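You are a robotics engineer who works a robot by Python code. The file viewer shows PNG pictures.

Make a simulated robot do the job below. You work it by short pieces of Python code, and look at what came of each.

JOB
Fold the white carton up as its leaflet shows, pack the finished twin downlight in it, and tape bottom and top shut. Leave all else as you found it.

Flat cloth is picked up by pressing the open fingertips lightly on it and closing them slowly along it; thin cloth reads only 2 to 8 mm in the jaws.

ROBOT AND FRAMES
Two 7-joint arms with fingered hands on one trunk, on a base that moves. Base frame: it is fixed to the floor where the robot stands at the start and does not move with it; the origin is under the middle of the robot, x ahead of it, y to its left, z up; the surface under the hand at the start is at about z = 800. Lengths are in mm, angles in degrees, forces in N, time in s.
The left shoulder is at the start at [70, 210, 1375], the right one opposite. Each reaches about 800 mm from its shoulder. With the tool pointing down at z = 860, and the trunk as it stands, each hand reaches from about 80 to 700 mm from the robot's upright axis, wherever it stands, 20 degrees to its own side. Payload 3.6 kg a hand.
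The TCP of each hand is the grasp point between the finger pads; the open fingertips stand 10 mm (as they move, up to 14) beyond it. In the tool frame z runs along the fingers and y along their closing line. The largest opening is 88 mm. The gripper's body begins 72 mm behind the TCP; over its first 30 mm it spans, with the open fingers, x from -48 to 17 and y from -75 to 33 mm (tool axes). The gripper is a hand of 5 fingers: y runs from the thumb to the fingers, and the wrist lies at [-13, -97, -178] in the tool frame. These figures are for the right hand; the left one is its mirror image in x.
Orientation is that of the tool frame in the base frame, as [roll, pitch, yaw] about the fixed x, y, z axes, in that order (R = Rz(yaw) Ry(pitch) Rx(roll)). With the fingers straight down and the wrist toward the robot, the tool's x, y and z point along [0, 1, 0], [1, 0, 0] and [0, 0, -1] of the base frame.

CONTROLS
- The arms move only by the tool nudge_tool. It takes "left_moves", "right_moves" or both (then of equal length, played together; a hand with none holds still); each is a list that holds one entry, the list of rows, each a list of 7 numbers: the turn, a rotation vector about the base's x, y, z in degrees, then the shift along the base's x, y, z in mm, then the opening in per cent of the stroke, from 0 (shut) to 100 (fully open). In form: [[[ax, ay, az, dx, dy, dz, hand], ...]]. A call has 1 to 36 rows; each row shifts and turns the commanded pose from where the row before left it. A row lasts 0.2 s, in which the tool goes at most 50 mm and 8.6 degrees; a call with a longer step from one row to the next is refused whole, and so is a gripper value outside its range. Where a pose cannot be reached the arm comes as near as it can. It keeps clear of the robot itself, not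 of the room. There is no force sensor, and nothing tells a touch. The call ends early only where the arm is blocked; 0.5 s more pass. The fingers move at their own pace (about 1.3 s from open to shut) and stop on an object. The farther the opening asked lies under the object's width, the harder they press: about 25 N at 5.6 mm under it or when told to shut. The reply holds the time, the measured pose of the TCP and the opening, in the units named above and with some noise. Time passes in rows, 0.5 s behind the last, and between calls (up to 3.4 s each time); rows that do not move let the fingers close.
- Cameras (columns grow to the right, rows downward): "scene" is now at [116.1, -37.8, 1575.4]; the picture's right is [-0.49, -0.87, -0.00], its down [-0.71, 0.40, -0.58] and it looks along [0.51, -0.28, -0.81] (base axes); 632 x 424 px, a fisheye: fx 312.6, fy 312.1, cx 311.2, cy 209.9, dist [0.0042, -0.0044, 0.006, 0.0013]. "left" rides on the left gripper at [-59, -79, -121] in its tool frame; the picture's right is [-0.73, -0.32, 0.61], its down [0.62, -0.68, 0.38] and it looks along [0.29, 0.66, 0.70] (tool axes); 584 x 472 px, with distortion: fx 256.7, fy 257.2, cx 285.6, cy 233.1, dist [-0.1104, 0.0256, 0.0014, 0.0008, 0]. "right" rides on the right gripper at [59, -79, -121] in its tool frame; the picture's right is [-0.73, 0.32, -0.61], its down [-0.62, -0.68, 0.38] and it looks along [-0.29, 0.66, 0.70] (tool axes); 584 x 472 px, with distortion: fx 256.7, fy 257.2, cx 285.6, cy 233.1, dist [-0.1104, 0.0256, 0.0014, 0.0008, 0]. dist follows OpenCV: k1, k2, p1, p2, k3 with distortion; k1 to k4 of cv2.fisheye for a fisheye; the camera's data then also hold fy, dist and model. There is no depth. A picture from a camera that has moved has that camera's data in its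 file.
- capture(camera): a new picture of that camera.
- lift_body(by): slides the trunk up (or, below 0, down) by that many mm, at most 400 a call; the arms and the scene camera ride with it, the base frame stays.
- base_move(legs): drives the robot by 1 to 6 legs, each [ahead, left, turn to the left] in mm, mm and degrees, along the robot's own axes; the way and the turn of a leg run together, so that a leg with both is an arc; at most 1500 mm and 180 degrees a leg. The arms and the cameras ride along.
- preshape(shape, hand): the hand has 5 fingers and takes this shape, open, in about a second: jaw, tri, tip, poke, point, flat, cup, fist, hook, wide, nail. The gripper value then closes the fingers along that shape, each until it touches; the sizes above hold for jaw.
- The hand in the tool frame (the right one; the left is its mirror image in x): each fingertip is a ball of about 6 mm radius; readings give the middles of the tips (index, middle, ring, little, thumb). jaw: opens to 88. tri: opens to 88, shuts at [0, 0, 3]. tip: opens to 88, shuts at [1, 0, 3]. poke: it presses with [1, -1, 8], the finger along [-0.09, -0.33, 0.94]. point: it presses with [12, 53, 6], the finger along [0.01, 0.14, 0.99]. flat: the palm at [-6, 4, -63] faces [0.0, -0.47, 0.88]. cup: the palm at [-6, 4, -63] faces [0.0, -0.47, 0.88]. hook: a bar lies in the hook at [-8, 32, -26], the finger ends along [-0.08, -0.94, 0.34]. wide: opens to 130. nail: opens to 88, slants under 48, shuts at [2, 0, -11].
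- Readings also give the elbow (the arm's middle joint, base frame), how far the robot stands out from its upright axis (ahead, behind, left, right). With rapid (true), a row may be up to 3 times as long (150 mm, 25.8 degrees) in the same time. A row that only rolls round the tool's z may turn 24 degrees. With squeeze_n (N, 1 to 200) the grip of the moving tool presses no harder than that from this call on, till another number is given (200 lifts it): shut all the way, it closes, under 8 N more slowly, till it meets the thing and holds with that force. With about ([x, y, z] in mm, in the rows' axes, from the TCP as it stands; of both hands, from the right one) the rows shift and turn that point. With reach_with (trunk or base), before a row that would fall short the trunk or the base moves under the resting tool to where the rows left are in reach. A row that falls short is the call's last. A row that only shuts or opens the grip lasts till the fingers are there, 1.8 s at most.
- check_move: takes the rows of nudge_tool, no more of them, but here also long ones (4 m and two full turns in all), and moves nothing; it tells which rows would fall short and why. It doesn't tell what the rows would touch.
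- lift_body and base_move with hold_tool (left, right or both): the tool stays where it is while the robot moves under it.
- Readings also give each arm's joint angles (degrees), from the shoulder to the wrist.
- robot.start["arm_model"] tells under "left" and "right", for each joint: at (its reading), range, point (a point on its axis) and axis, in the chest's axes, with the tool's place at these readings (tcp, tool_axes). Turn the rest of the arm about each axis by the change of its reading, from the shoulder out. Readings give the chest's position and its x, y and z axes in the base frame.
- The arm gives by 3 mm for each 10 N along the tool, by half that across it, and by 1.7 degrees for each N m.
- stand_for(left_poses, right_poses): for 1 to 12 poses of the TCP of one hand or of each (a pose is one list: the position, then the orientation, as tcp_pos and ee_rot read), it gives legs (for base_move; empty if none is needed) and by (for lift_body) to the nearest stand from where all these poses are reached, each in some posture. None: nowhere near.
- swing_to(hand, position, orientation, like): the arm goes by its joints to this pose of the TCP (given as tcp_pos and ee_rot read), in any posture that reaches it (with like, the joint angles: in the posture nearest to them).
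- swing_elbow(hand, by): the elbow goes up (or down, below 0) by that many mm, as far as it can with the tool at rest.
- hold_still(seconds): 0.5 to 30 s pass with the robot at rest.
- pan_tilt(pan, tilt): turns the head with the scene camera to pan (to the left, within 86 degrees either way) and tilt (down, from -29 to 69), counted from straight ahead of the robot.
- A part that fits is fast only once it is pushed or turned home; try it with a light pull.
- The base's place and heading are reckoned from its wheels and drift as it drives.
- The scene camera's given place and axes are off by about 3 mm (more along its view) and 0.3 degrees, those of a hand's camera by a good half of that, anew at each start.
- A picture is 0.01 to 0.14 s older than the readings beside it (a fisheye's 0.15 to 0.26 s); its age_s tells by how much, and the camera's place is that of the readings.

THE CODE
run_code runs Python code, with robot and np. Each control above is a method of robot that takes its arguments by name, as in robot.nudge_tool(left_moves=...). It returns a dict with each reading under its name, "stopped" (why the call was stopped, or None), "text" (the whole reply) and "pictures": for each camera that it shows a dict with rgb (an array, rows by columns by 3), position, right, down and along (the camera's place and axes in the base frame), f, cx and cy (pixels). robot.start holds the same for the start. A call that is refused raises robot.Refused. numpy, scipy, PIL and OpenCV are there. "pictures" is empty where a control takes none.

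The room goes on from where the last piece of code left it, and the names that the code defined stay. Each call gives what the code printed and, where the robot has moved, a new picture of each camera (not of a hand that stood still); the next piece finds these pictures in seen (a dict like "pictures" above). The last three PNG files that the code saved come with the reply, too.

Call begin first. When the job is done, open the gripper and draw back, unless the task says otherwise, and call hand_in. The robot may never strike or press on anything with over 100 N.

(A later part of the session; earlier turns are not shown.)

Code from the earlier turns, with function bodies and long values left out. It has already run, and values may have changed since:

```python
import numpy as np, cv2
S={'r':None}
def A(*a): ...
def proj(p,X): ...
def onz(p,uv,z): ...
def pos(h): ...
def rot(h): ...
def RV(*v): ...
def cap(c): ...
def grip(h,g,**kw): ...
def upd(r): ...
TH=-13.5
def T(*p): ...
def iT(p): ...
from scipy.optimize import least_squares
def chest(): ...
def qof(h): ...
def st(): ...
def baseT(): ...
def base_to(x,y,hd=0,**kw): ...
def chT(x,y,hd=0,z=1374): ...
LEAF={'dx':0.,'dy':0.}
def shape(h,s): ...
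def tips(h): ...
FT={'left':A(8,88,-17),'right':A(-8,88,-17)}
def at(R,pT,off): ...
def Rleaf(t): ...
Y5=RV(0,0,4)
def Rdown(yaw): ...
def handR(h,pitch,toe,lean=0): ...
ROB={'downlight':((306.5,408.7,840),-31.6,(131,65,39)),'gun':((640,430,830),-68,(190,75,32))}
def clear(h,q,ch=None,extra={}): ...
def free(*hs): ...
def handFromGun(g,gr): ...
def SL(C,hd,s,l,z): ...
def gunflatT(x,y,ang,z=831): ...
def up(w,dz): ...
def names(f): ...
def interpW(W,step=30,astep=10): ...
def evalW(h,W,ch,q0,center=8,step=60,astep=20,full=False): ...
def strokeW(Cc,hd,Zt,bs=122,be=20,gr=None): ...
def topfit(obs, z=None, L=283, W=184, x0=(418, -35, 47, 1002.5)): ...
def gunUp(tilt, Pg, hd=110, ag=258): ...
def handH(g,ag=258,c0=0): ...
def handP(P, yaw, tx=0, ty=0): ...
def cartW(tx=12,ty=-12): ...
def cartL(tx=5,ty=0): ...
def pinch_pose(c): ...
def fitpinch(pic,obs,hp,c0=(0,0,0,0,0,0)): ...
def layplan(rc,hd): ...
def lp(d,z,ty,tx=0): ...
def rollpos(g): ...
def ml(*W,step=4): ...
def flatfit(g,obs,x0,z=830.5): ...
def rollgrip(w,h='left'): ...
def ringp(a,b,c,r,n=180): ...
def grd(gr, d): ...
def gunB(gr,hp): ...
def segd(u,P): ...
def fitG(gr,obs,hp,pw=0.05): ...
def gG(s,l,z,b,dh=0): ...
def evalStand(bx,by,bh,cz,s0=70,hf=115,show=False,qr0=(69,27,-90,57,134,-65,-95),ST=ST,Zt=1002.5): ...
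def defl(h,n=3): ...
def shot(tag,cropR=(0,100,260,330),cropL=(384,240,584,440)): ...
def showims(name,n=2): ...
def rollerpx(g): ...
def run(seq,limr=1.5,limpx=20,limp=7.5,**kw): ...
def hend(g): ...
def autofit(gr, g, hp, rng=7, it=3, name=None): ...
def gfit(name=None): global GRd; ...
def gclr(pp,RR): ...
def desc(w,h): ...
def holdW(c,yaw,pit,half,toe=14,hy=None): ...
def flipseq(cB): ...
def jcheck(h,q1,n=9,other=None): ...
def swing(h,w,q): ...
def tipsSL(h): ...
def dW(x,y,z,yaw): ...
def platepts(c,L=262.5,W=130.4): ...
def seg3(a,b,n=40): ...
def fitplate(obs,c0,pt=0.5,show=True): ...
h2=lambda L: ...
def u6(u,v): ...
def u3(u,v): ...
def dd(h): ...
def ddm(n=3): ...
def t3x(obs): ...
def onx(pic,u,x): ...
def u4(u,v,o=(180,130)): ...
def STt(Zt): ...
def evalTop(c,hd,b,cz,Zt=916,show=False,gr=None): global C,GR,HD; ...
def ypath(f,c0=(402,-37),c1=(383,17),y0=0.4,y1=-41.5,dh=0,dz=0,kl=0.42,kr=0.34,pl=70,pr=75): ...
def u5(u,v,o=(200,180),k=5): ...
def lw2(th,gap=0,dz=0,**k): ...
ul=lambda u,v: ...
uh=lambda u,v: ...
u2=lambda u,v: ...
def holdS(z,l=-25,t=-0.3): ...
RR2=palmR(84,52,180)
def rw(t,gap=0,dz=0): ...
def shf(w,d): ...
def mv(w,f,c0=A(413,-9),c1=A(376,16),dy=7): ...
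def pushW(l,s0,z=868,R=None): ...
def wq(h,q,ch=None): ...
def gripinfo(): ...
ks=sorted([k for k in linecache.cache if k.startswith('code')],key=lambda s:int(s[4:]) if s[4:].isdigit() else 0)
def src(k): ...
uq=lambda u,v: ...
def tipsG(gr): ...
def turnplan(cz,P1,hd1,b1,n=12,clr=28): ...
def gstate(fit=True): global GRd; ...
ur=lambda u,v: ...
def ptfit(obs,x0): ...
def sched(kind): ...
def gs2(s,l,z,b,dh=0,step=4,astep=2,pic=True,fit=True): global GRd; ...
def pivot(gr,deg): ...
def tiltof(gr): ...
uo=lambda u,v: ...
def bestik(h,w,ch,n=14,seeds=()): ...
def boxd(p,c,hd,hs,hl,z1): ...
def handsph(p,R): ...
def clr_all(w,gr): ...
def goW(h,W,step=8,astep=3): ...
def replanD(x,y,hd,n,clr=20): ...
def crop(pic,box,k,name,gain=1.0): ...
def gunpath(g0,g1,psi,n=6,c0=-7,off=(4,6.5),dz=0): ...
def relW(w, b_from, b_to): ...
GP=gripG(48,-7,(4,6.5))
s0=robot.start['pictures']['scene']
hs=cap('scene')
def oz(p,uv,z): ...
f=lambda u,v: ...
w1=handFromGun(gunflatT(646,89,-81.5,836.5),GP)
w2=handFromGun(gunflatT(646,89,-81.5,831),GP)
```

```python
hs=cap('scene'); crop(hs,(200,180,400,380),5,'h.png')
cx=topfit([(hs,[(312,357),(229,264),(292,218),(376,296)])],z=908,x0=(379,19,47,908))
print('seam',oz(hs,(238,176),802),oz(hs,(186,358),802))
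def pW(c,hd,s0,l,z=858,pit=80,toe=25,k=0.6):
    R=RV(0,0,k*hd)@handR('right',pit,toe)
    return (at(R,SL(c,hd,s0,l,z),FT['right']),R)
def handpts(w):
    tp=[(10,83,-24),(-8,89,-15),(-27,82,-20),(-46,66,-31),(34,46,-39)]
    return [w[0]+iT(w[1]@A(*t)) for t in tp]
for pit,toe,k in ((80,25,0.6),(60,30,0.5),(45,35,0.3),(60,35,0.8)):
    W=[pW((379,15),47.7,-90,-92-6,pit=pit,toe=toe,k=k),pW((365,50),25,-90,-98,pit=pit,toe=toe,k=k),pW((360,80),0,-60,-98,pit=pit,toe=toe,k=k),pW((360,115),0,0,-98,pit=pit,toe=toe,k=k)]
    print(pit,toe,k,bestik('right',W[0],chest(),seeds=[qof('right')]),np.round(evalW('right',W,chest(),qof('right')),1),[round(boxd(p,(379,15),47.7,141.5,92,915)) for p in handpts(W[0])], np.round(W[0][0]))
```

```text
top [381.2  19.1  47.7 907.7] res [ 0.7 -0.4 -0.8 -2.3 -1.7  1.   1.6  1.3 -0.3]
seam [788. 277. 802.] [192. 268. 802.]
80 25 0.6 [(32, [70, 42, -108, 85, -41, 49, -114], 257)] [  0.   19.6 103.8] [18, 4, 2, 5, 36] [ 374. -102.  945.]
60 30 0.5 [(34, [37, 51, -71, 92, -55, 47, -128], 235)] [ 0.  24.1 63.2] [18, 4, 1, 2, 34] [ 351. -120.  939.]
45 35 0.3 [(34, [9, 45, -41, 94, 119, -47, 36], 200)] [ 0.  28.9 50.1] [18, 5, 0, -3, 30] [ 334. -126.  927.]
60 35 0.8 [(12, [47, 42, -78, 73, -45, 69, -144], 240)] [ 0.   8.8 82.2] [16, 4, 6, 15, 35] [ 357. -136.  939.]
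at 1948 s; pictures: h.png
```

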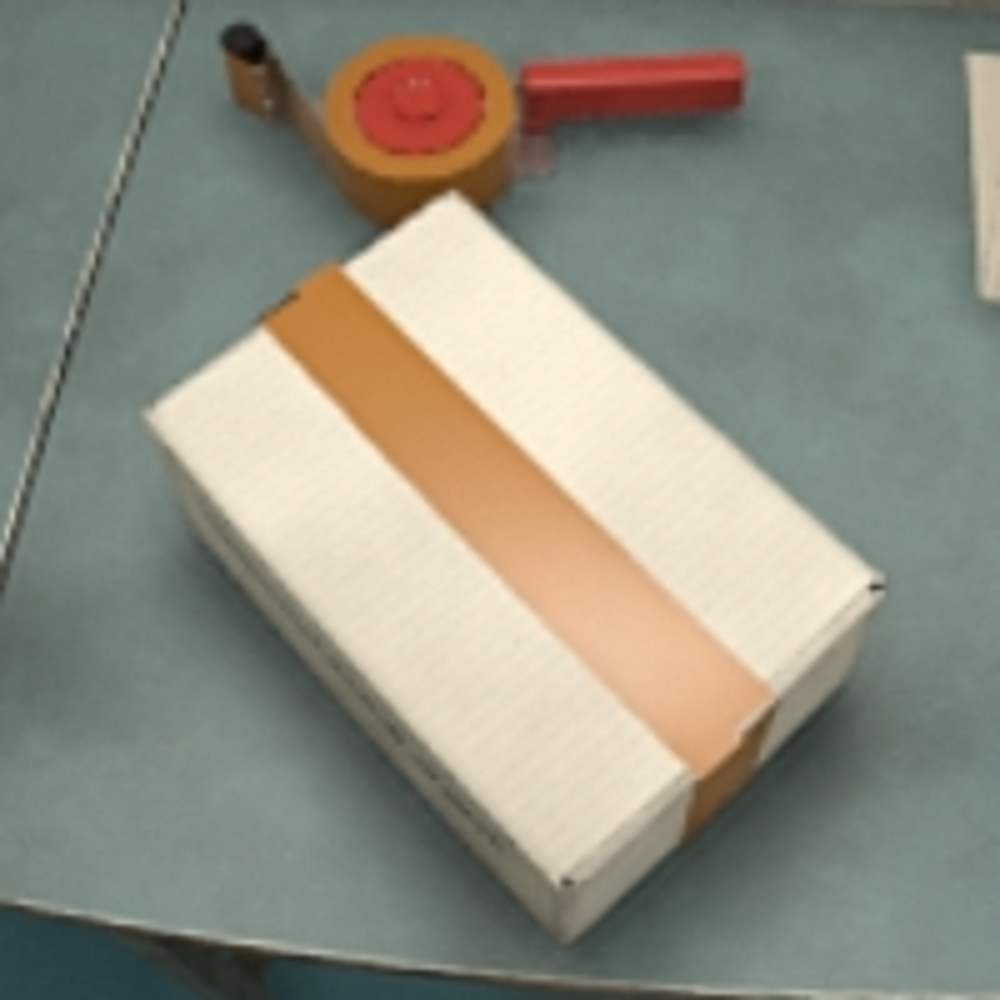

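```python
cc=(379,17); 
wa=pW(cc,47.7,-95,-92-25)
W=[(iT(pos('right')),rot('right')),up(wa,90),wa]
rr=evalW('right',W,chest(),qof('right'),full=True)
for r in rr: print(np.round(r[0]).astype(int),round(r[1],1),round(r[2]),round(r[3]),clear('right',r[0])[0])
def tipW(x,y,hy,z=858,pit=80,toe=25):
    R=RV(0,0,hy)@handR('right',pit,toe); return (at(R,A(x,y,z),FT['right']),R)
if max(r[1] for r in rr)<1 and min(r[2] for r in rr)>10:
    goW('right',W[1:2],step=25,astep=6); goW('right',[wa],step=15)
    p0=SL(cc,47.7,-95,-98,858); print(p0)
    goW('right',[tipW(p0[0],p0[1],29),tipW(p0[0]-20,p0[1]+50,24)],step=7,astep=2); st()
```

```text
[ 68  74 -78 124  82 -45  -2] 0.0 20 244 (182, 'carton', 'tip')
[ 69  68 -78 120  85 -53  14] 0.0 24 248 (172, 'carton', 'tip')
[ 71  63 -80 115  90 -59  28] 0.0 22 257 (159, 'carton', 'tip')
[ 73  59 -83 109  97 -62  39] 0.0 19 267 (139, 'carton', 'tip')
[ 73  56 -85 103 105 -64  50] 0.0 17 269 (116, 'carton', 'tip')
[ 71  53 -86  99 112 -64  61] 0.0 17 270 (90, 'carton', 'tip')
[ 68  51 -84  96 118 -65  72] 0.0 16 268 (61, 'carton', 'tip')
[ 62  50 -81  94 123 -64  84] 0.0 17 263 (32, 'carton', 'tip')
[ 56  47 -79  89 120 -63  80] 0.0 18 256 (13, 'carton', 'tip')
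[ 50  43 -77  82 118 -63  74] 0.0 18 247 (13, 'carton', 'tip')
[ 387.55 -119.22  858.  ]
left T [ 383.3  308.3 1010.1] z [ 0.  0. -1.] y [ 0.16 -0.99 -0.  ] open 129.2 wide q [  89   78 -109   96  -54   57  100] elbT [ 108.  462. 1290.]
right T [351.1 -52.6 945.7] z [-0.4   0.92 -0.05] y [ 0.17  0.02 -0.98] open 0.1 flat q [ 58  43 -94  95 119 -43  86] elbT [ 231. -435. 1171.]
baseT [-49.17 -44.51] hd 0.5 chest z 1301.0 t 1958.1
at 1958 s; pictures: scene, right
```

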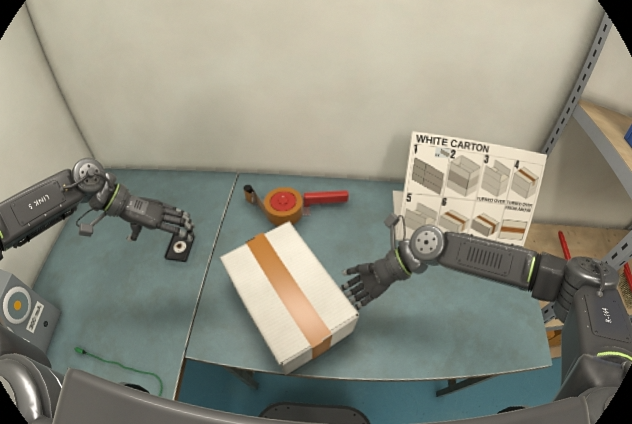

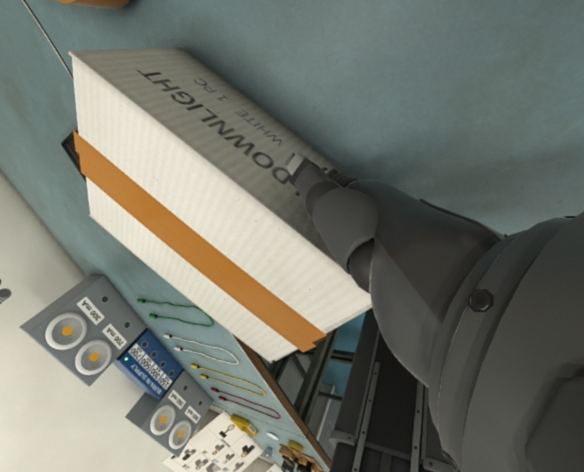

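```python
cx=topfit([(seen['scene'],[(283,367),(221,257),(291,223),(358,313)])],z=908,x0=(365,45,35,908))
goW('right',[tipW(366,-15,14)],step=7,astep=2); st()
```

```text
top [364.9  47.4  38.4 907.8] res [-0.5 -2.8 -0.6  0.1 -1.9 -0.1  2.8  2.6 -0.2]
left T [ 383.4  308.4 1010. ] z [ 0.  0. -1.] y [ 0.16 -0.99 -0.  ] open 129.2 wide q [  89   78 -109   96  -54   58  100] elbT [ 108.  463. 1288.]
right T [355.4   5.1 944.4] z [-0.23  0.97 -0.06] y [ 0.19 -0.02 -0.98] open 0.1 flat q [  63   37 -102  100  106  -26  109] elbT [ 254. -410. 1174.]
baseT [-49.17 -44.51] hd 0.5 chest z 1300.2 t 1960.5
at 1960 s; pictures: scene, right
```

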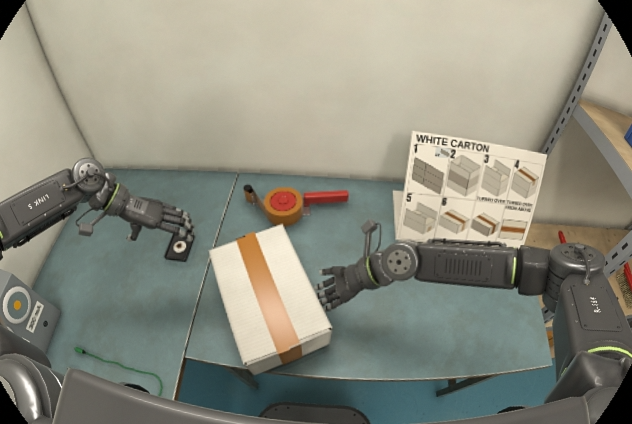

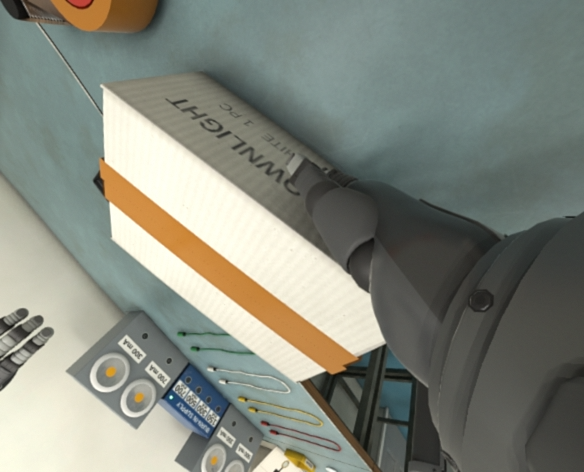

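```python
hs=seen['scene']; crop(hs,(180,200,380,400),5,'h.png')
cx=topfit([(hs,[(247,363),(209,252),(284,225),(332,329)])],z=908,x0=(355,85,28,908))
for s,l in((-1,1),(1,1),(1,-1),(-1,-1)): print(np.round(SL(cx[:2],cx[2],s*141.5,l*92,0)))
print(np.round([iT(t) for t in tips('right')]) if False else tips('right'))
```

```text
top [355.7  89.6  29.4 907.6] res [-0.8  0.9  0.5 -2.1 -1.8  0.1  1.9  0.4 -0.4]
[187. 100.   0.]
[434. 239.   0.]
[524.  79.   0.]
[278. -60.   0.]
[[386.07 -16.72 866.32]
 [368.07 -15.19 855.93]
 [348.13 -21.87 859.97]
 [330.5  -36.78 873.65]
 [405.31 -25.63 907.22]]
at 1960 s; pictures: h.png
```

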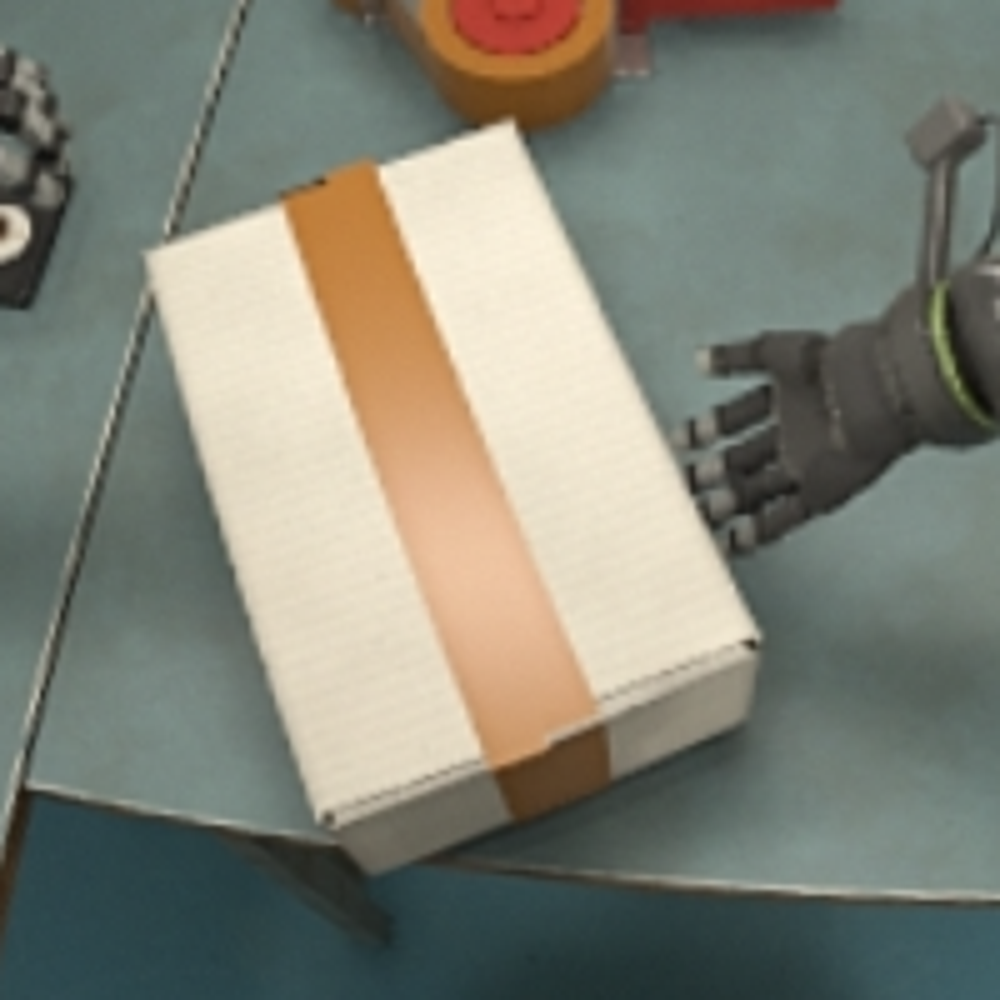

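```python
cc=(353,88);hd=29.4
p0=SL(cc,hd,-108,-98,858); p1=SL(cc,hd,-108,-115,858)
W=[tipW(370,-32,16),tipW(p1[0],p1[1],20),tipW(p0[0],p0[1],20),tipW(p0[0]-3,p0[1]+35,12),tipW(p0[0]-3,p0[1]+70,4)]
print(p0,evalW('right',W,chest(),qof('right')))
goW('right',W[:2],step=15,astep=3); goW('right',W[2:],step=7,astep=2); st()
```

```text
[307.02 -50.4  858.  ] (np.float64(1.2064942958734736e-05), np.float64(30.31560893373468), np.float64(105.12436004477968))
left T [ 383.3  308.6 1010.1] z [ 0.  0. -1.] y [ 0.16 -0.99 -0.  ] open 129.2 wide q [  89   78 -109   96  -54   58  100] elbT [ 108.  461. 1288.]
right T [294.8  40.5 943.5] z [-0.07  1.   -0.06] y [ 0.18 -0.05 -0.98] open 0.1 flat q [ 49  37 -95 114  51 -28 163] elbT [ 224. -409. 1128.]
baseT [-49.17 -44.51] hd 0.5 chest z 1301.3 t 1965.9
at 1966 s; pictures: scene, right
```

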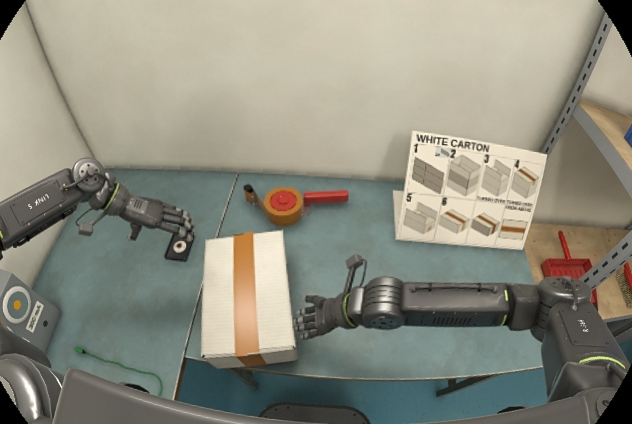

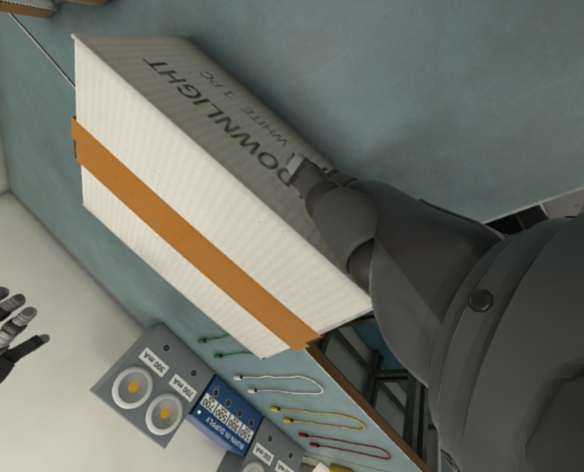

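```python
W=[tipW(305,-10,6),tipW(340,-90,15,z=930),tipW(380,-200,25,z=1000)]
print(evalW('right',W,chest(),qof('right')))
goW('right',W,step=25,astep=5)
base_to(-150,-45,0); free(); upd(robot.pan_tilt(pan=5,tilt=45)); shape('left','jaw'); grip('left',0); st()
hs=cap('scene'); crop(hs,(180,180,380,380),5,'h.png')
```

```text
(np.float64(2.161272897945122e-05), np.float64(10.112982269558245), np.float64(121.59045681349707))
left T [ 284.9  303.4 1009.5] z [ 0.    0.01 -1.  ] y [ 0.15 -0.99 -0.01] open 0.1 jaw q [  89   78 -109   96  -54   58  100] elbT [  13.  460. 1289.]
right T [ 263.1 -187.  1088.7] z [-0.41  0.91 -0.04] y [ 0.18  0.03 -0.98] open 0.1 flat q [ 68  65 -82 105 129 -66  85] elbT [  67. -519. 1245.]
baseT [-148.82  -43.65] hd 0.0 chest z 1298.1 t 1976.8
at 1977 s; pictures: scene, right, left, h.png
```

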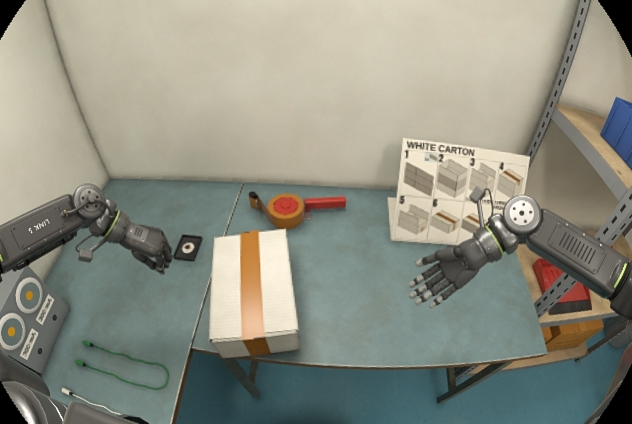

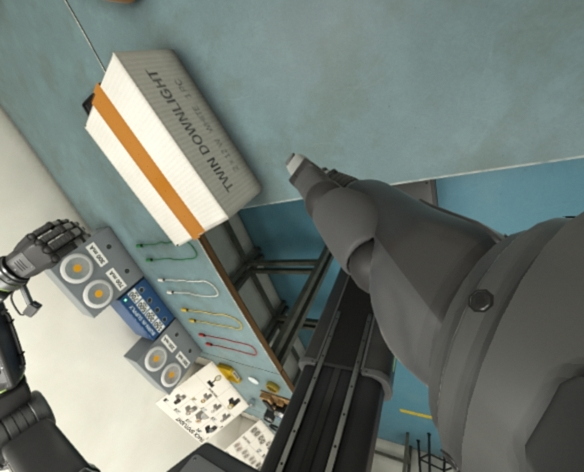

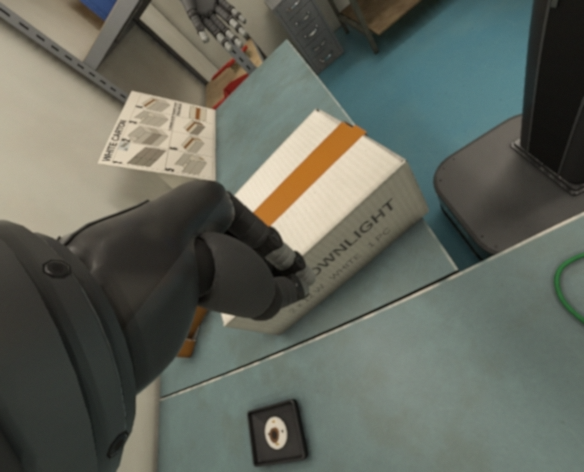

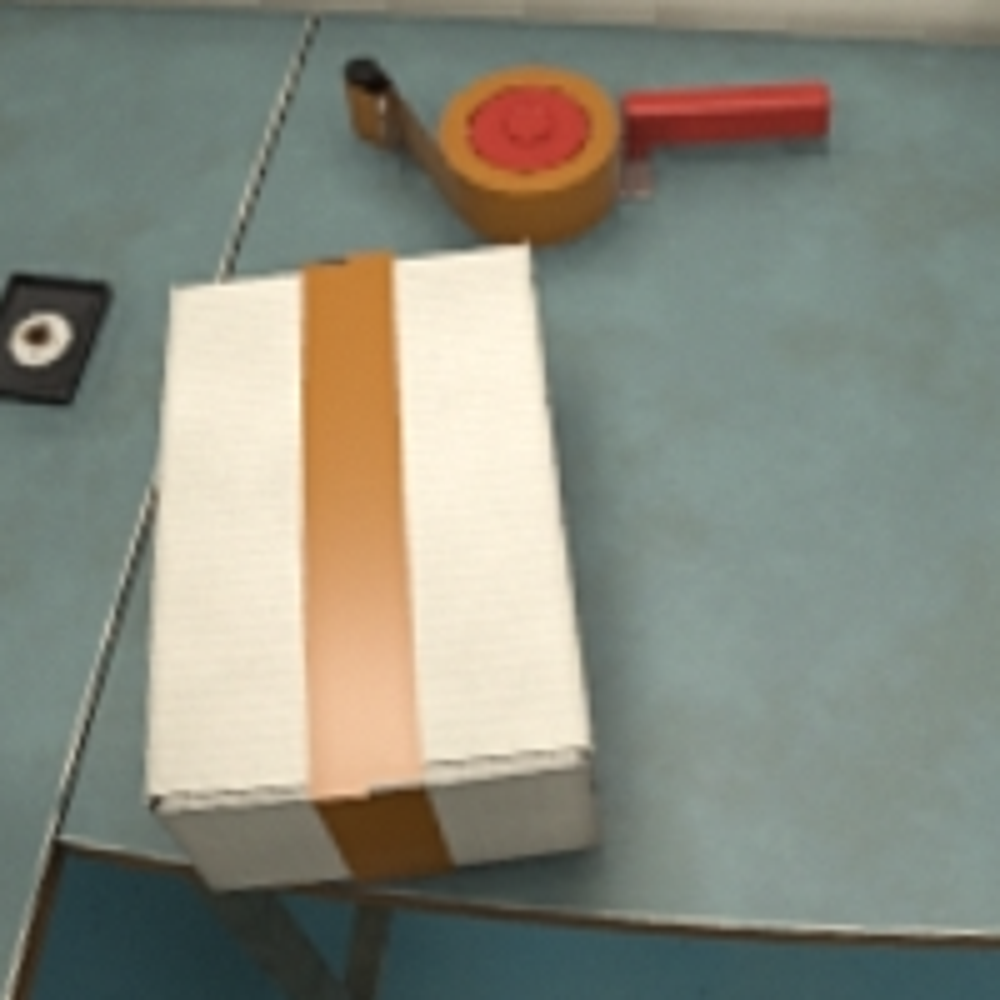

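```python
f5=lambda u,v:u5(u,v,(180,180))
cx=topfit([(hs,[f5(147,798),f5(171,288),f5(529,241),f5(591,749)])],z=908,x0=(345,128,12,908))
cc=(cx[0]-3,cx[1]-1.5);hd=cx[2]
def lpush(s,l,z,yaw=-25,tilt=25):
    R=RV(0,0,yaw)@RV(0,-tilt,0)@Rdown(0); return (SL(cc,hd,s,l,z),R)
for yaw,tilt in((-25,25),(-40,25),(-10,20),(-50,15)):
    W=[(iT(pos('left')),rot('left')),lpush(-175,45,990,yaw,tilt),lpush(-175,45,860,yaw,tilt),lpush(-105,45,860,yaw,tilt)]
    rr=evalW('left',W,chest(),qof('left'),full=True)
    print(yaw,tilt,np.round(iT(W[2][1][:,2]),2),max(r[1] for r in rr).round(1),round(min(r[2] for r in rr)),round(min(r[3] for r in rr)),np.round(rr[-3][0]),max(r[0][1] for r in rr).round())
```

```text
top [350.1 136.7  13.8 908.1] res [ 1.  -0.6  0.3 -1.2 -1.4  0.7  0.   1.1  0.1]
-25 25 [ 0.41 -0.08 -0.91] 101.6 2 71 [ 25.  65. -99. 124. -56. -54. 103.] 113.0
-40 25 [ 0.38 -0.19 -0.91] 52.0 2 112 [ 24.  70. -93. 121. -66. -34. 107.] 103.0
-10 20 [ 0.34  0.02 -0.94] 130.4 2 33 [ 18.  60. -91. 127. -42. -68.  96.] 121.0
-50 15 [ 0.21 -0.15 -0.97] 33.5 2 125 [ -33.   25.    1.  123. -122.   48.  126.] 95.0
at 1977 s; pictures: none, as the robot has not moved
```

```python
b=baseT()
for bx in(-230,-300):
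  for cz in(1300,1370):
    for yaw,tilt in((-25,25),(-40,25),(-50,15),(-35,10)):
        ch=chT(bx,-45,0,cz); w0=relW((iT(pos('left'))+A(0,0,cz-1300),rot('left')),b,(bx,-45,0))
        W=[w0,lpush(-175,45,970,yaw,tilt),lpush(-175,45,860,yaw,tilt),lpush(-105,45,860,yaw,tilt)]
        rr=evalW('left',W,ch,qof('left'),full=True)
        print(bx,cz,yaw,tilt,max(r[1] for r in rr).round(1),round(min(r[2] for r in rr)),round(min(r[3] for r in rr)),np.round(rr[-3][0]),max(r[0][1] for r in rr).round())
```

```text
-230 1300 -25 25 0.0 8 8 [ -25.   -4.   10.  116. -136.   41.  122.] 85.0
-230 1300 -40 25 0.0 12 110 [ -23.   15.    2.  112. -120.   41.  119.] 83.0
-230 1300 -50 15 0.0 14 150 [ -15.   28.   -6.  111. -122.   49.  131.] 81.0
-230 1300 -35 10 0.0 3 73 [ -17.    7.    4.  116. -145.   60.  139.] 81.0
-230 1370 -25 25 0.0 20 21 [ -23.    1.    5.  100. -123.   29.  111.] 82.0
-230 1370 -40 25 0.0 14 124 [ -19.   23.   -9.   96. -103.   25.  106.] 81.0
-230 1370 -50 15 0.0 19 157 [ -11.   32.  -17.   96. -113.   35.  122.] 79.0
-230 1370 -35 10 0.0 11 66 [ -17.    6.    3.  102. -140.   50.  129.] 79.0
-300 1300 -25 25 0.0 13 16 [ -12.   -3.    9.  106. -141.   43.  126.] 80.0
-300 1300 -40 25 0.0 18 117 [  -9.   17.   -2.  101. -121.   41.  124.] 79.0
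-300 1300 -50 15 0.0 8 182 [   2.   36.  -21.   99. -116.   42.  137.] 78.0
-300 1300 -35 10 0.0 4 89 [  -4.   11.   -0.  104. -145.   60.  143.] 78.0
-300 1370 -25 25 0.0 18 25 [ -11.    1.    5.   90. -128.   31.  115.] 79.0
-300 1370 -40 25 0.0 7 201 [ 23.  49. -71.  85. -87. -10. 131.] 78.0
-300 1370 -50 15 0.0 13 194 [  10.   40.  -40.   84. -101.   25.  126.] 78.0
-300 1370 -35 10 0.0 7 81 [  -4.    9.   -1.   90. -140.   48.  133.] 78.0
at 1977 s; pictures: none, as the robot has not moved
```

```python
upd(robot.lift_body(by=1370-S['r']['chest position'][2])); base_to(-300,-45,0); free(); upd(robot.pan_tilt(pan=8,tilt=45)); shape('left','fist')
W=[(iT(pos('left')),rot('left')),lpush(-200,35,970,-40,25),lpush(-200,35,848,-40,25),lpush(-125,35,848,-40,25)]
rr=evalW('left',W,chest(),qof('left'),full=True)
for r in rr: print(np.round(r[0]).astype(int),round(r[1],1),round(r[2]),round(r[3]))
print(np.round(S['r']['left_fingertips']))
n=A(np.cos(np.radians(hd)),np.sin(np.radians(hd)),0); print('n in tool',W[2][1].T@T(*n))
if max(r[1] for r in rr)<1:
    goW('left',W[1:3],step=20,astep=5); st()
```

```text
[ 74  78 -91  96 -58  61 103] 0.0 20 325
[ 65  79 -89 104 -60  42 110] 0.0 39 310
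[ 58  77 -90 110 -69  21 123] 0.0 34 280
[  12   66  -44  114 -114   20  159] 0.0 13 232
[ -13   24   -6  114 -129   40  141] 0.0 30 133
[ -14   17   -3  106 -124   39  126] 0.0 38 110
[ -13   16   -5   97 -117   35  116] 0.0 39 107
[ -10   18  -10   88 -106   28  105] 0.0 41 111
[  -3   20  -12   81 -102   28  105] 0.0 43 124
[  5  21 -16  73 -97  28 102] 0.0 44 134
[[ -6.  -5. -47.]
 [  8.  -6. -46.]
 [ 21.  -9. -48.]
 [ 32.  -9. -50.]
 [-18.  19. -17.]]
n in tool [0.79 0.52 0.32]
left T [142.6 120.3 849.6] z [ 0.38 -0.18 -0.91] y [ 0.68 -0.61  0.41] open 0.1 fist q [  50   47 -116   88  -71  -34  134] elbT [ -62.  372. 1215.]
right T [ 111.1 -190.  1159.8] z [-0.41  0.91 -0.04] y [ 0.18  0.03 -0.98] open 0.1 flat q [ 68  65 -83 105 130 -66  85] elbT [ -85. -521. 1316.]
baseT [-300.29  -43.3 ] hd 0.1 chest z 1370.4 t 1987.2
at 1987 s; pictures: scene, right, left
```

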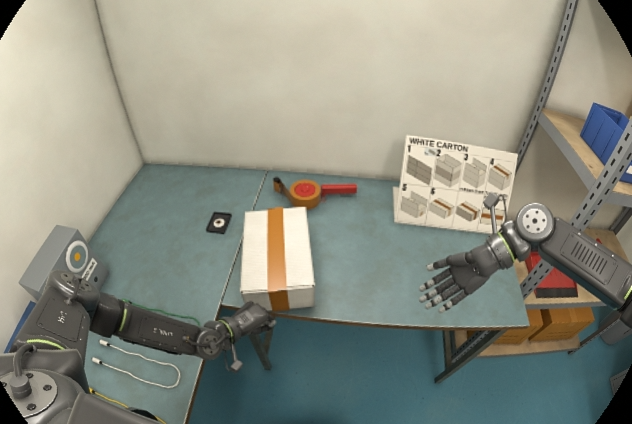

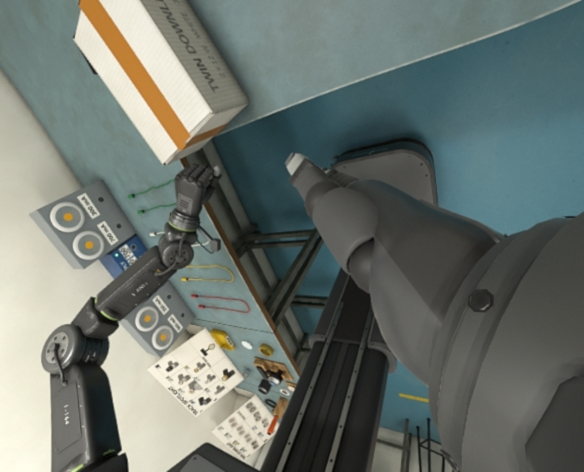

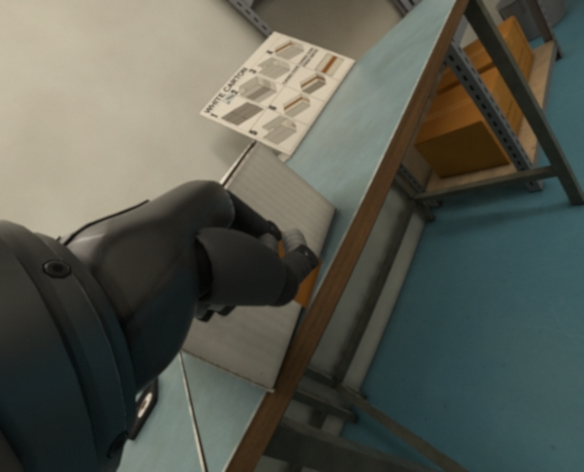

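```python
goW('left',[lpush(-185,22,836,-40,25),lpush(-145,22,836,-40,25)],step=6); st()
hs=seen['scene'] if False else cap('scene'); crop(hs,(200,160,380,330),5,'h.png')
```

```text
left T [200.4 123.2 835.8] z [ 0.38 -0.19 -0.9 ] y [ 0.68 -0.6   0.42] open 0.1 fist q [  51   40 -116   74  -80  -29  150] elbT [ -42.  343. 1201.]
right T [ 110.8 -190.1 1159.9] z [-0.4   0.91 -0.04] y [ 0.18  0.03 -0.98] open 0.1 flat q [ 69  65 -83 105 130 -66  85] elbT [ -86. -519. 1316.]
baseT [-300.29  -43.3 ] hd 0.1 chest z 1367.7 t 1990.2
at 1990 s; pictures: scene, left, h.png
```

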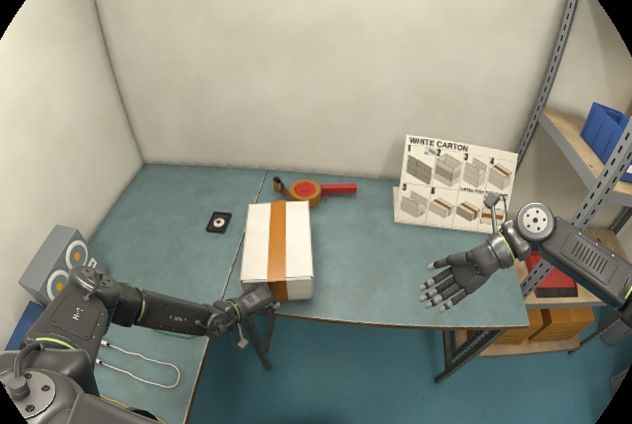

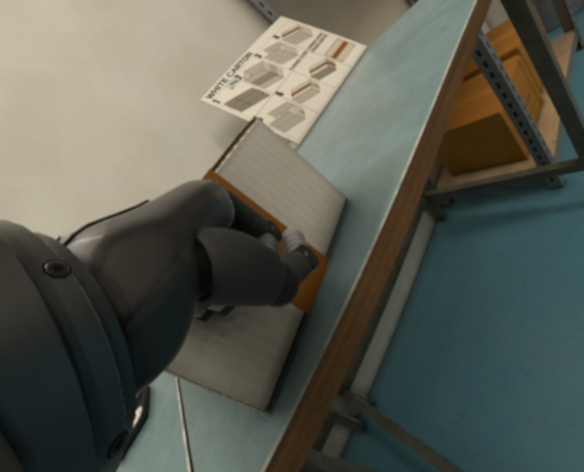

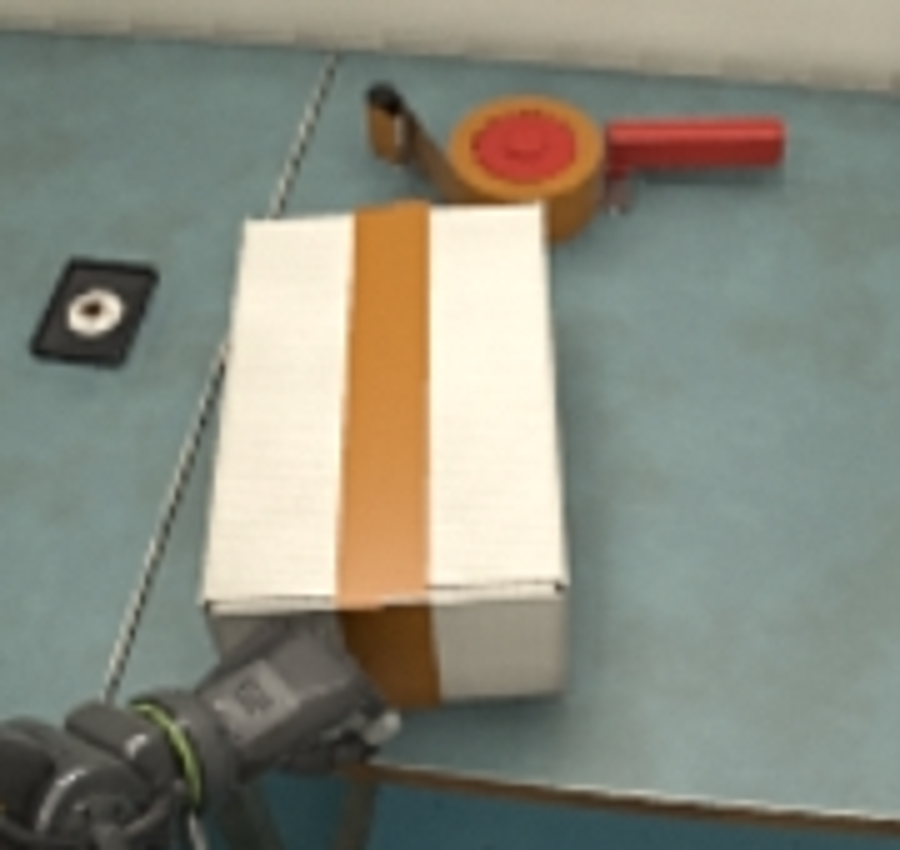

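```python
f5=lambda u,v:u5(u,v,(200,160))
cx=topfit([(hs,[f5(203,601),f5(245,220),f5(543,202),f5(568,584)])],z=908,x0=(375,138,10,908))
goW('left',[lpush(-135,22,836,-40,25)],step=5)
goW('left',[lpush(-195,30,845,-40,25),lpush(-195,60,980,-45,20),(A(130,300,1080),Rdown(-70))],step=20,astep=5); 
shape('left','jaw'); grip('left',100); st()
print([k for k in ks][-5:] if 'ks' in globals() else None)
import linecache
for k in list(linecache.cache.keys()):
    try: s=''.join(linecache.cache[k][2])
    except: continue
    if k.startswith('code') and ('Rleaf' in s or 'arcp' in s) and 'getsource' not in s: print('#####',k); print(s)
```

```text
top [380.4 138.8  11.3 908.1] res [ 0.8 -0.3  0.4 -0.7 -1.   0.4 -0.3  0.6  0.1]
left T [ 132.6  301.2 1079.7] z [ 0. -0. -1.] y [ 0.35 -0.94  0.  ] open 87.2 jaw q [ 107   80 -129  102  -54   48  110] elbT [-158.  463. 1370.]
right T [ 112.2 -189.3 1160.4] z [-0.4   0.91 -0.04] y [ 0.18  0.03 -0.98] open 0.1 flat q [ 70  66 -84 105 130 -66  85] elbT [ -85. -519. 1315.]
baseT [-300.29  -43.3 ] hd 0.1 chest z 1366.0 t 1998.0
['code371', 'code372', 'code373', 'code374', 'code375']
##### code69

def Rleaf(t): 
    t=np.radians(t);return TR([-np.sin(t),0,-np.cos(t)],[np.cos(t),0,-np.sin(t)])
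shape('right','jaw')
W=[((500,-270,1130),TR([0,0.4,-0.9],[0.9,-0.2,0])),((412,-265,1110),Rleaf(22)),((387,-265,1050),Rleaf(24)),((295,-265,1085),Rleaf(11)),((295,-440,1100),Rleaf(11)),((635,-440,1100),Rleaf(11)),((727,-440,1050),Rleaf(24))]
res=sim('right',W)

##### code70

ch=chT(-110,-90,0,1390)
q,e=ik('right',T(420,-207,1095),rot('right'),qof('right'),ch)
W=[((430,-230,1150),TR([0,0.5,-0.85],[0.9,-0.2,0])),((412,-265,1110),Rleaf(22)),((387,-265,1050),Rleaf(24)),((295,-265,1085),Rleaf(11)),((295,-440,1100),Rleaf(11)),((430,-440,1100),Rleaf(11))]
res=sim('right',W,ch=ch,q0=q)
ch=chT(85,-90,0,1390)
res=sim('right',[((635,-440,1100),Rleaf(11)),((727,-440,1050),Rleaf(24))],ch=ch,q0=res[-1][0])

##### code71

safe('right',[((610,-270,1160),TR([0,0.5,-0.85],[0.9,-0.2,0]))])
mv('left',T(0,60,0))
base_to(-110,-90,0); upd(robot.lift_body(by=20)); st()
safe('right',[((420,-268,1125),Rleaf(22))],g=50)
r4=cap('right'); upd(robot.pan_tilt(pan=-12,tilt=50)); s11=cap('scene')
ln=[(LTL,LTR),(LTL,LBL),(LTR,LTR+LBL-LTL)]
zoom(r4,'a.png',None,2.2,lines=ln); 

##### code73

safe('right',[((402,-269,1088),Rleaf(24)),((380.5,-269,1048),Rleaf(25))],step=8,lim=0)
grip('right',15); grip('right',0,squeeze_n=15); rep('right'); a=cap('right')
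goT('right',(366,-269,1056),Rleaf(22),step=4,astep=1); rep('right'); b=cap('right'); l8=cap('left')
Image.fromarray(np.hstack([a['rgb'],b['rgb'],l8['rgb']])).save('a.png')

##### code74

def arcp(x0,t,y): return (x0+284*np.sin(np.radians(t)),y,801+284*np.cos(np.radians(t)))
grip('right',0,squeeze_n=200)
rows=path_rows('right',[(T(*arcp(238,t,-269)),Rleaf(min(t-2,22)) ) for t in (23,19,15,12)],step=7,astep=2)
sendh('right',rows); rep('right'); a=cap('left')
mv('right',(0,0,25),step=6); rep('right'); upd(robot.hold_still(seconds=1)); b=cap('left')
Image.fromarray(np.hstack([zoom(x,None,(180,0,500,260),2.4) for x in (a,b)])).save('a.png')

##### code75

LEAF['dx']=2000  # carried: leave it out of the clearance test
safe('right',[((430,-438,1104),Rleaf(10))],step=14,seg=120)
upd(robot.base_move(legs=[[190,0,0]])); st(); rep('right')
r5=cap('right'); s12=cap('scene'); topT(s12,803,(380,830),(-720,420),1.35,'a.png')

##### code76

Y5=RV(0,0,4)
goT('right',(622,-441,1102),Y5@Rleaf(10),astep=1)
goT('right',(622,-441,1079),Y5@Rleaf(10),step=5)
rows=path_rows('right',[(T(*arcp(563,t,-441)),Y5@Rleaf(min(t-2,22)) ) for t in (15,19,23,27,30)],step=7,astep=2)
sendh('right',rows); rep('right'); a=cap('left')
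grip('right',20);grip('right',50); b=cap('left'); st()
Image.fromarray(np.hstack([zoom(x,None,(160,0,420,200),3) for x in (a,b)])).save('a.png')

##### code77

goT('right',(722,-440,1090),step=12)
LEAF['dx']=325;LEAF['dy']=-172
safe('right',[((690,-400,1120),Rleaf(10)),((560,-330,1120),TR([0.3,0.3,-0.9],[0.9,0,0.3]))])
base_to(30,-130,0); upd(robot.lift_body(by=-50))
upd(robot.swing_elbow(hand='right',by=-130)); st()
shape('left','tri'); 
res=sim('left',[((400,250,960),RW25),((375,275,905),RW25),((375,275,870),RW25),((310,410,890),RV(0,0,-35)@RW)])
at 1998 s; pictures: scene, left
```

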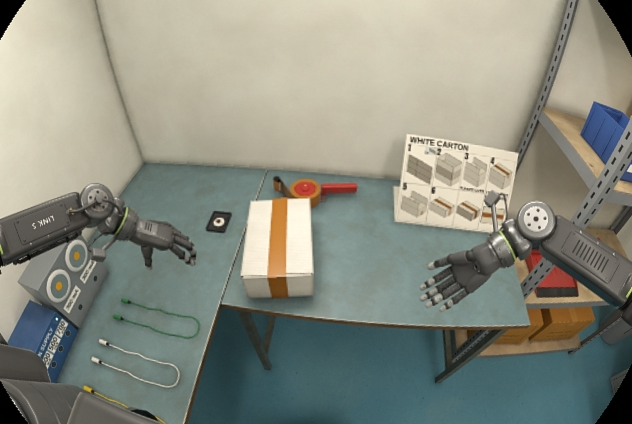

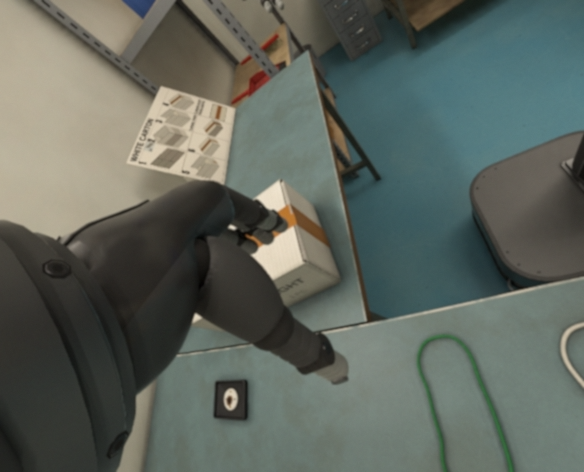

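```python
ROB['carton']=((388,139,858.5),10,(142,92.5,56.5))
print(LEAF)
b=baseT(); bt=(78,-92,0); ch=chT(*bt,1383)
wpre=(A(640,-440,1130),Y5@Rleaf(18))
w0=relW(wpre,bt,b); w0=(w0[0]+A(0,0,1366-1383),w0[1])
W=[(iT(pos('right')),rot('right')),w0]
rr=evalW('right',W,chest(),qof('right'),full=True)
for r in rr: print(np.round(r[0]).astype(int),round(r[1],1),round(r[2]),round(r[3]),clear('right',r[0])[0])
W2=[wpre,(A(722,-440,1090),Y5@Rleaf(22)),(A(705,-440,1048),Y5@Rleaf(22)),(A(622,-441,1079),Y5@Rleaf(10)),(A(622,-441,1104),Y5@Rleaf(10)),(A(490,-400,1104),Rleaf(10))]
for r in evalW('right',W2,ch,rr[-1][0],full=True): print(np.round(r[0]).astype(int),round(r[1],1),round(r[2]),round(r[3]),[c for c in clear('right',r[0],ch) if c[1]!='leaf'][:2])
```

```text
{'dx': 325, 'dy': -172}
[ 64  65 -77 104 128 -68  86] 0.0 13 283 (269, 'table', 'tip')
[ 75  62 -84  95 121 -75  73] 0.0 6 295 (261, 'table', 'tip')
[ 86  59 -95  89 115 -76  59] 0.0 5 297 (264, 'table', 'tip')
[  91   57 -100   85  106  -74   45] 0.0 7 295 (268, 'post', 'hand')
[  92   57 -101   84   95  -70   34] 0.0 11 295 (260, 'post', 'hand')
[ 89  59 -98  84  83 -63  23] 0.0 18 298 (245, 'post', 'tip')
[ 86  59 -94  83  82 -64  22] 0.0 17 297 [(73, 'wall', 'tip'), (76, 'post', 'upper')]
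[ 84  49 -94  66  85 -64  14] 0.0 17 281 [(33, 'wall', 'tip'), (112, 'post', 'upper')]
[ 80  35 -90  39  89 -65   1] 0.0 16 256 [(-7, 'wall', 'tip'), (173, 'post', 'upper')]
[ 75  37 -89  45  86 -61   4] 0.0 20 258 [(10, 'wall', 'tip'), (159, 'post', 'upper')]
[ 75  53 -89  73  77 -57  19] 0.0 24 286 [(50, 'wall', 'tip'), (94, 'post', 'upper')]
[ 72  65 -87  92  69 -53  30] 0.0 28 304 [(62, 'post', 'upper'), (91, 'wall', 'tip')]
[ 74  66 -84  94  70 -57  29] 0.0 24 305 [(60, 'post', 'upper'), (91, 'wall', 'tip')]
[ 71  72 -84 106  65 -58  38] 0.0 23 294 [(60, 'post', 'upper'), (101, 'shelf', 'upper')]
[ 69  77 -83 118  60 -60  47] 0.0 21 269 [(70, 'post', 'upper'), (111, 'shelf', 'upper')]
[ 65  82 -82 128  55 -61  54] 0.0 16 239 [(85, 'post', 'upper'), (127, 'shelf', 'upper')]
at 1998 s; pictures: none, as the robot has not moved
```

```python
bt=(72,-82,0)
shape('right','jaw')
w0=relW((A(625,-440,1130),Y5@Rleaf(18)),bt,baseT())
upd(robot.lift_body(by=1383-S['r']['chest position'][2])); free()
goW('right',[w0],step=30,astep=6); grip('right',50); st()
base_to(-100,-82,0); st()
```

```text
left T [ 131.5  300.  1095.8] z [ 0. -0. -1.] y [ 0.35 -0.94  0.  ] open 87.3 jaw q [ 104   81 -126  102  -55   48  110] elbT [-155.  462. 1388.]
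right T [ 253.2 -398.7 1129.9] z [-0.31 -0.02 -0.95] y [ 0.95  0.07 -0.31] open 43.5 jaw q [  94   61 -105   87   85  -61   24] elbT [ -58. -512. 1390.]
baseT [-300.29  -43.3 ] hd 0.1 chest z 1384.4 t 2006.9
left T [ 333.9  261.7 1097.4] z [ 0. -0. -1.] y [ 0.35 -0.94  0.  ] open 87.3 jaw q [ 104   81 -126  102  -55   48  110] elbT [  48.  423. 1385.]
right T [ 455.  -438.6 1131.4] z [-0.31 -0.02 -0.95] y [ 0.95  0.07 -0.31] open 44.0 jaw q [  94   61 -105   87   85  -61   24] elbT [ 145. -549. 1390.]
baseT [-99.77 -81.34] hd -0.1 chest z 1386.2 t 2009.6
at 2010 s; pictures: scene, right, left
```

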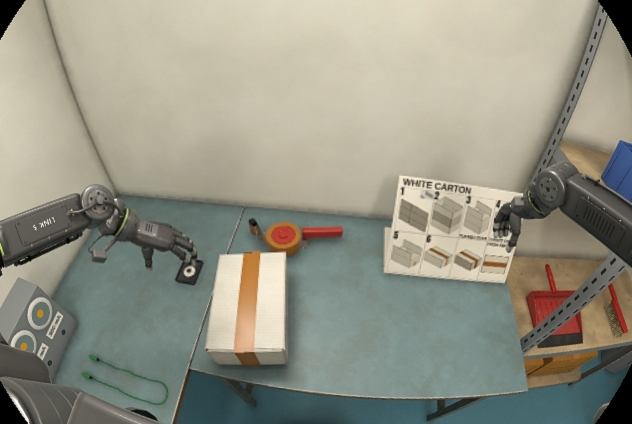

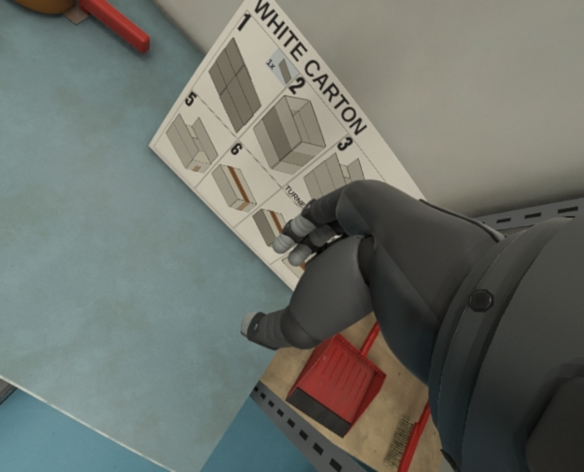

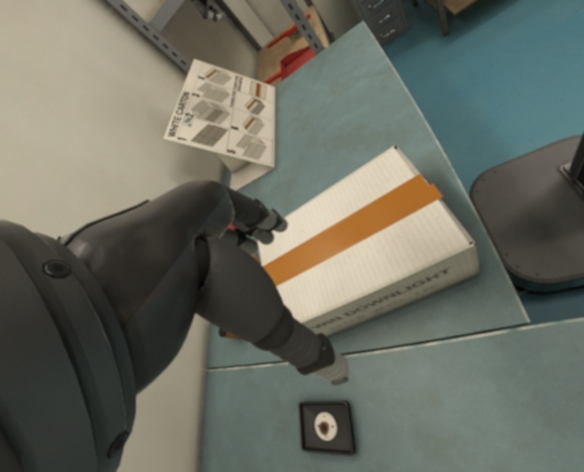

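```python
hs=cap('scene'); gl=cap('left'); gr=cap('right')
crop(gl,(140,40,320,200),5,'l.png'); crop(hs,(370,160,570,400),4,'h.png')
def tri2(obs,x0):
    s=least_squares(lambda X:np.concatenate([np.ravel(proj(p,T(*X)))[:2]-np.array(u) for p,u in obs]),x0); return np.round(s.x),np.round(s.fun,1)
print('TL',tri2([(hs,(399,176)),(gl,(164,139))],(715,-228,1064)))
print('BL',tri2([(hs,(384,273)),(gl,(275,168)),(gr,(149,146))],(570,-228,803)))
print('BR',tri2([(hs,(506,282)),(gl,(275,87))],(560,-648,803)))
print('TR',oz(gl,(193,60),1064),'TL',oz(gl,(164,139),1064))
print('bench corners',oz(hs,(527,391),802),oz(hs,(191,369),802),oz(gl,(528,322),802),oz(gl,(364,23),802),'wall',oz(hs,(246,208),802))
```

```text
TL (array([ 724., -226., 1065.]), array([ 0.2,  0.8, -0.7,  0.2]))
BL (array([ 577., -225.,  801.]), array([ 0.2,  0.9, -0.8,  0.2, -0.1, -0. ]))
BR (array([ 564., -649.,  806.]), array([ 0. ,  1.6, -1.8,  0.2]))
TR [ 717. -655. 1064.] TL [ 723. -226. 1064.]
bench corners [ 199. -655.  802.] [193. 267. 802.] [196. 275. 802.] [ 194. -635.  802.] wall [798. 274. 802.]
at 2010 s; pictures: l.png, h.png
```

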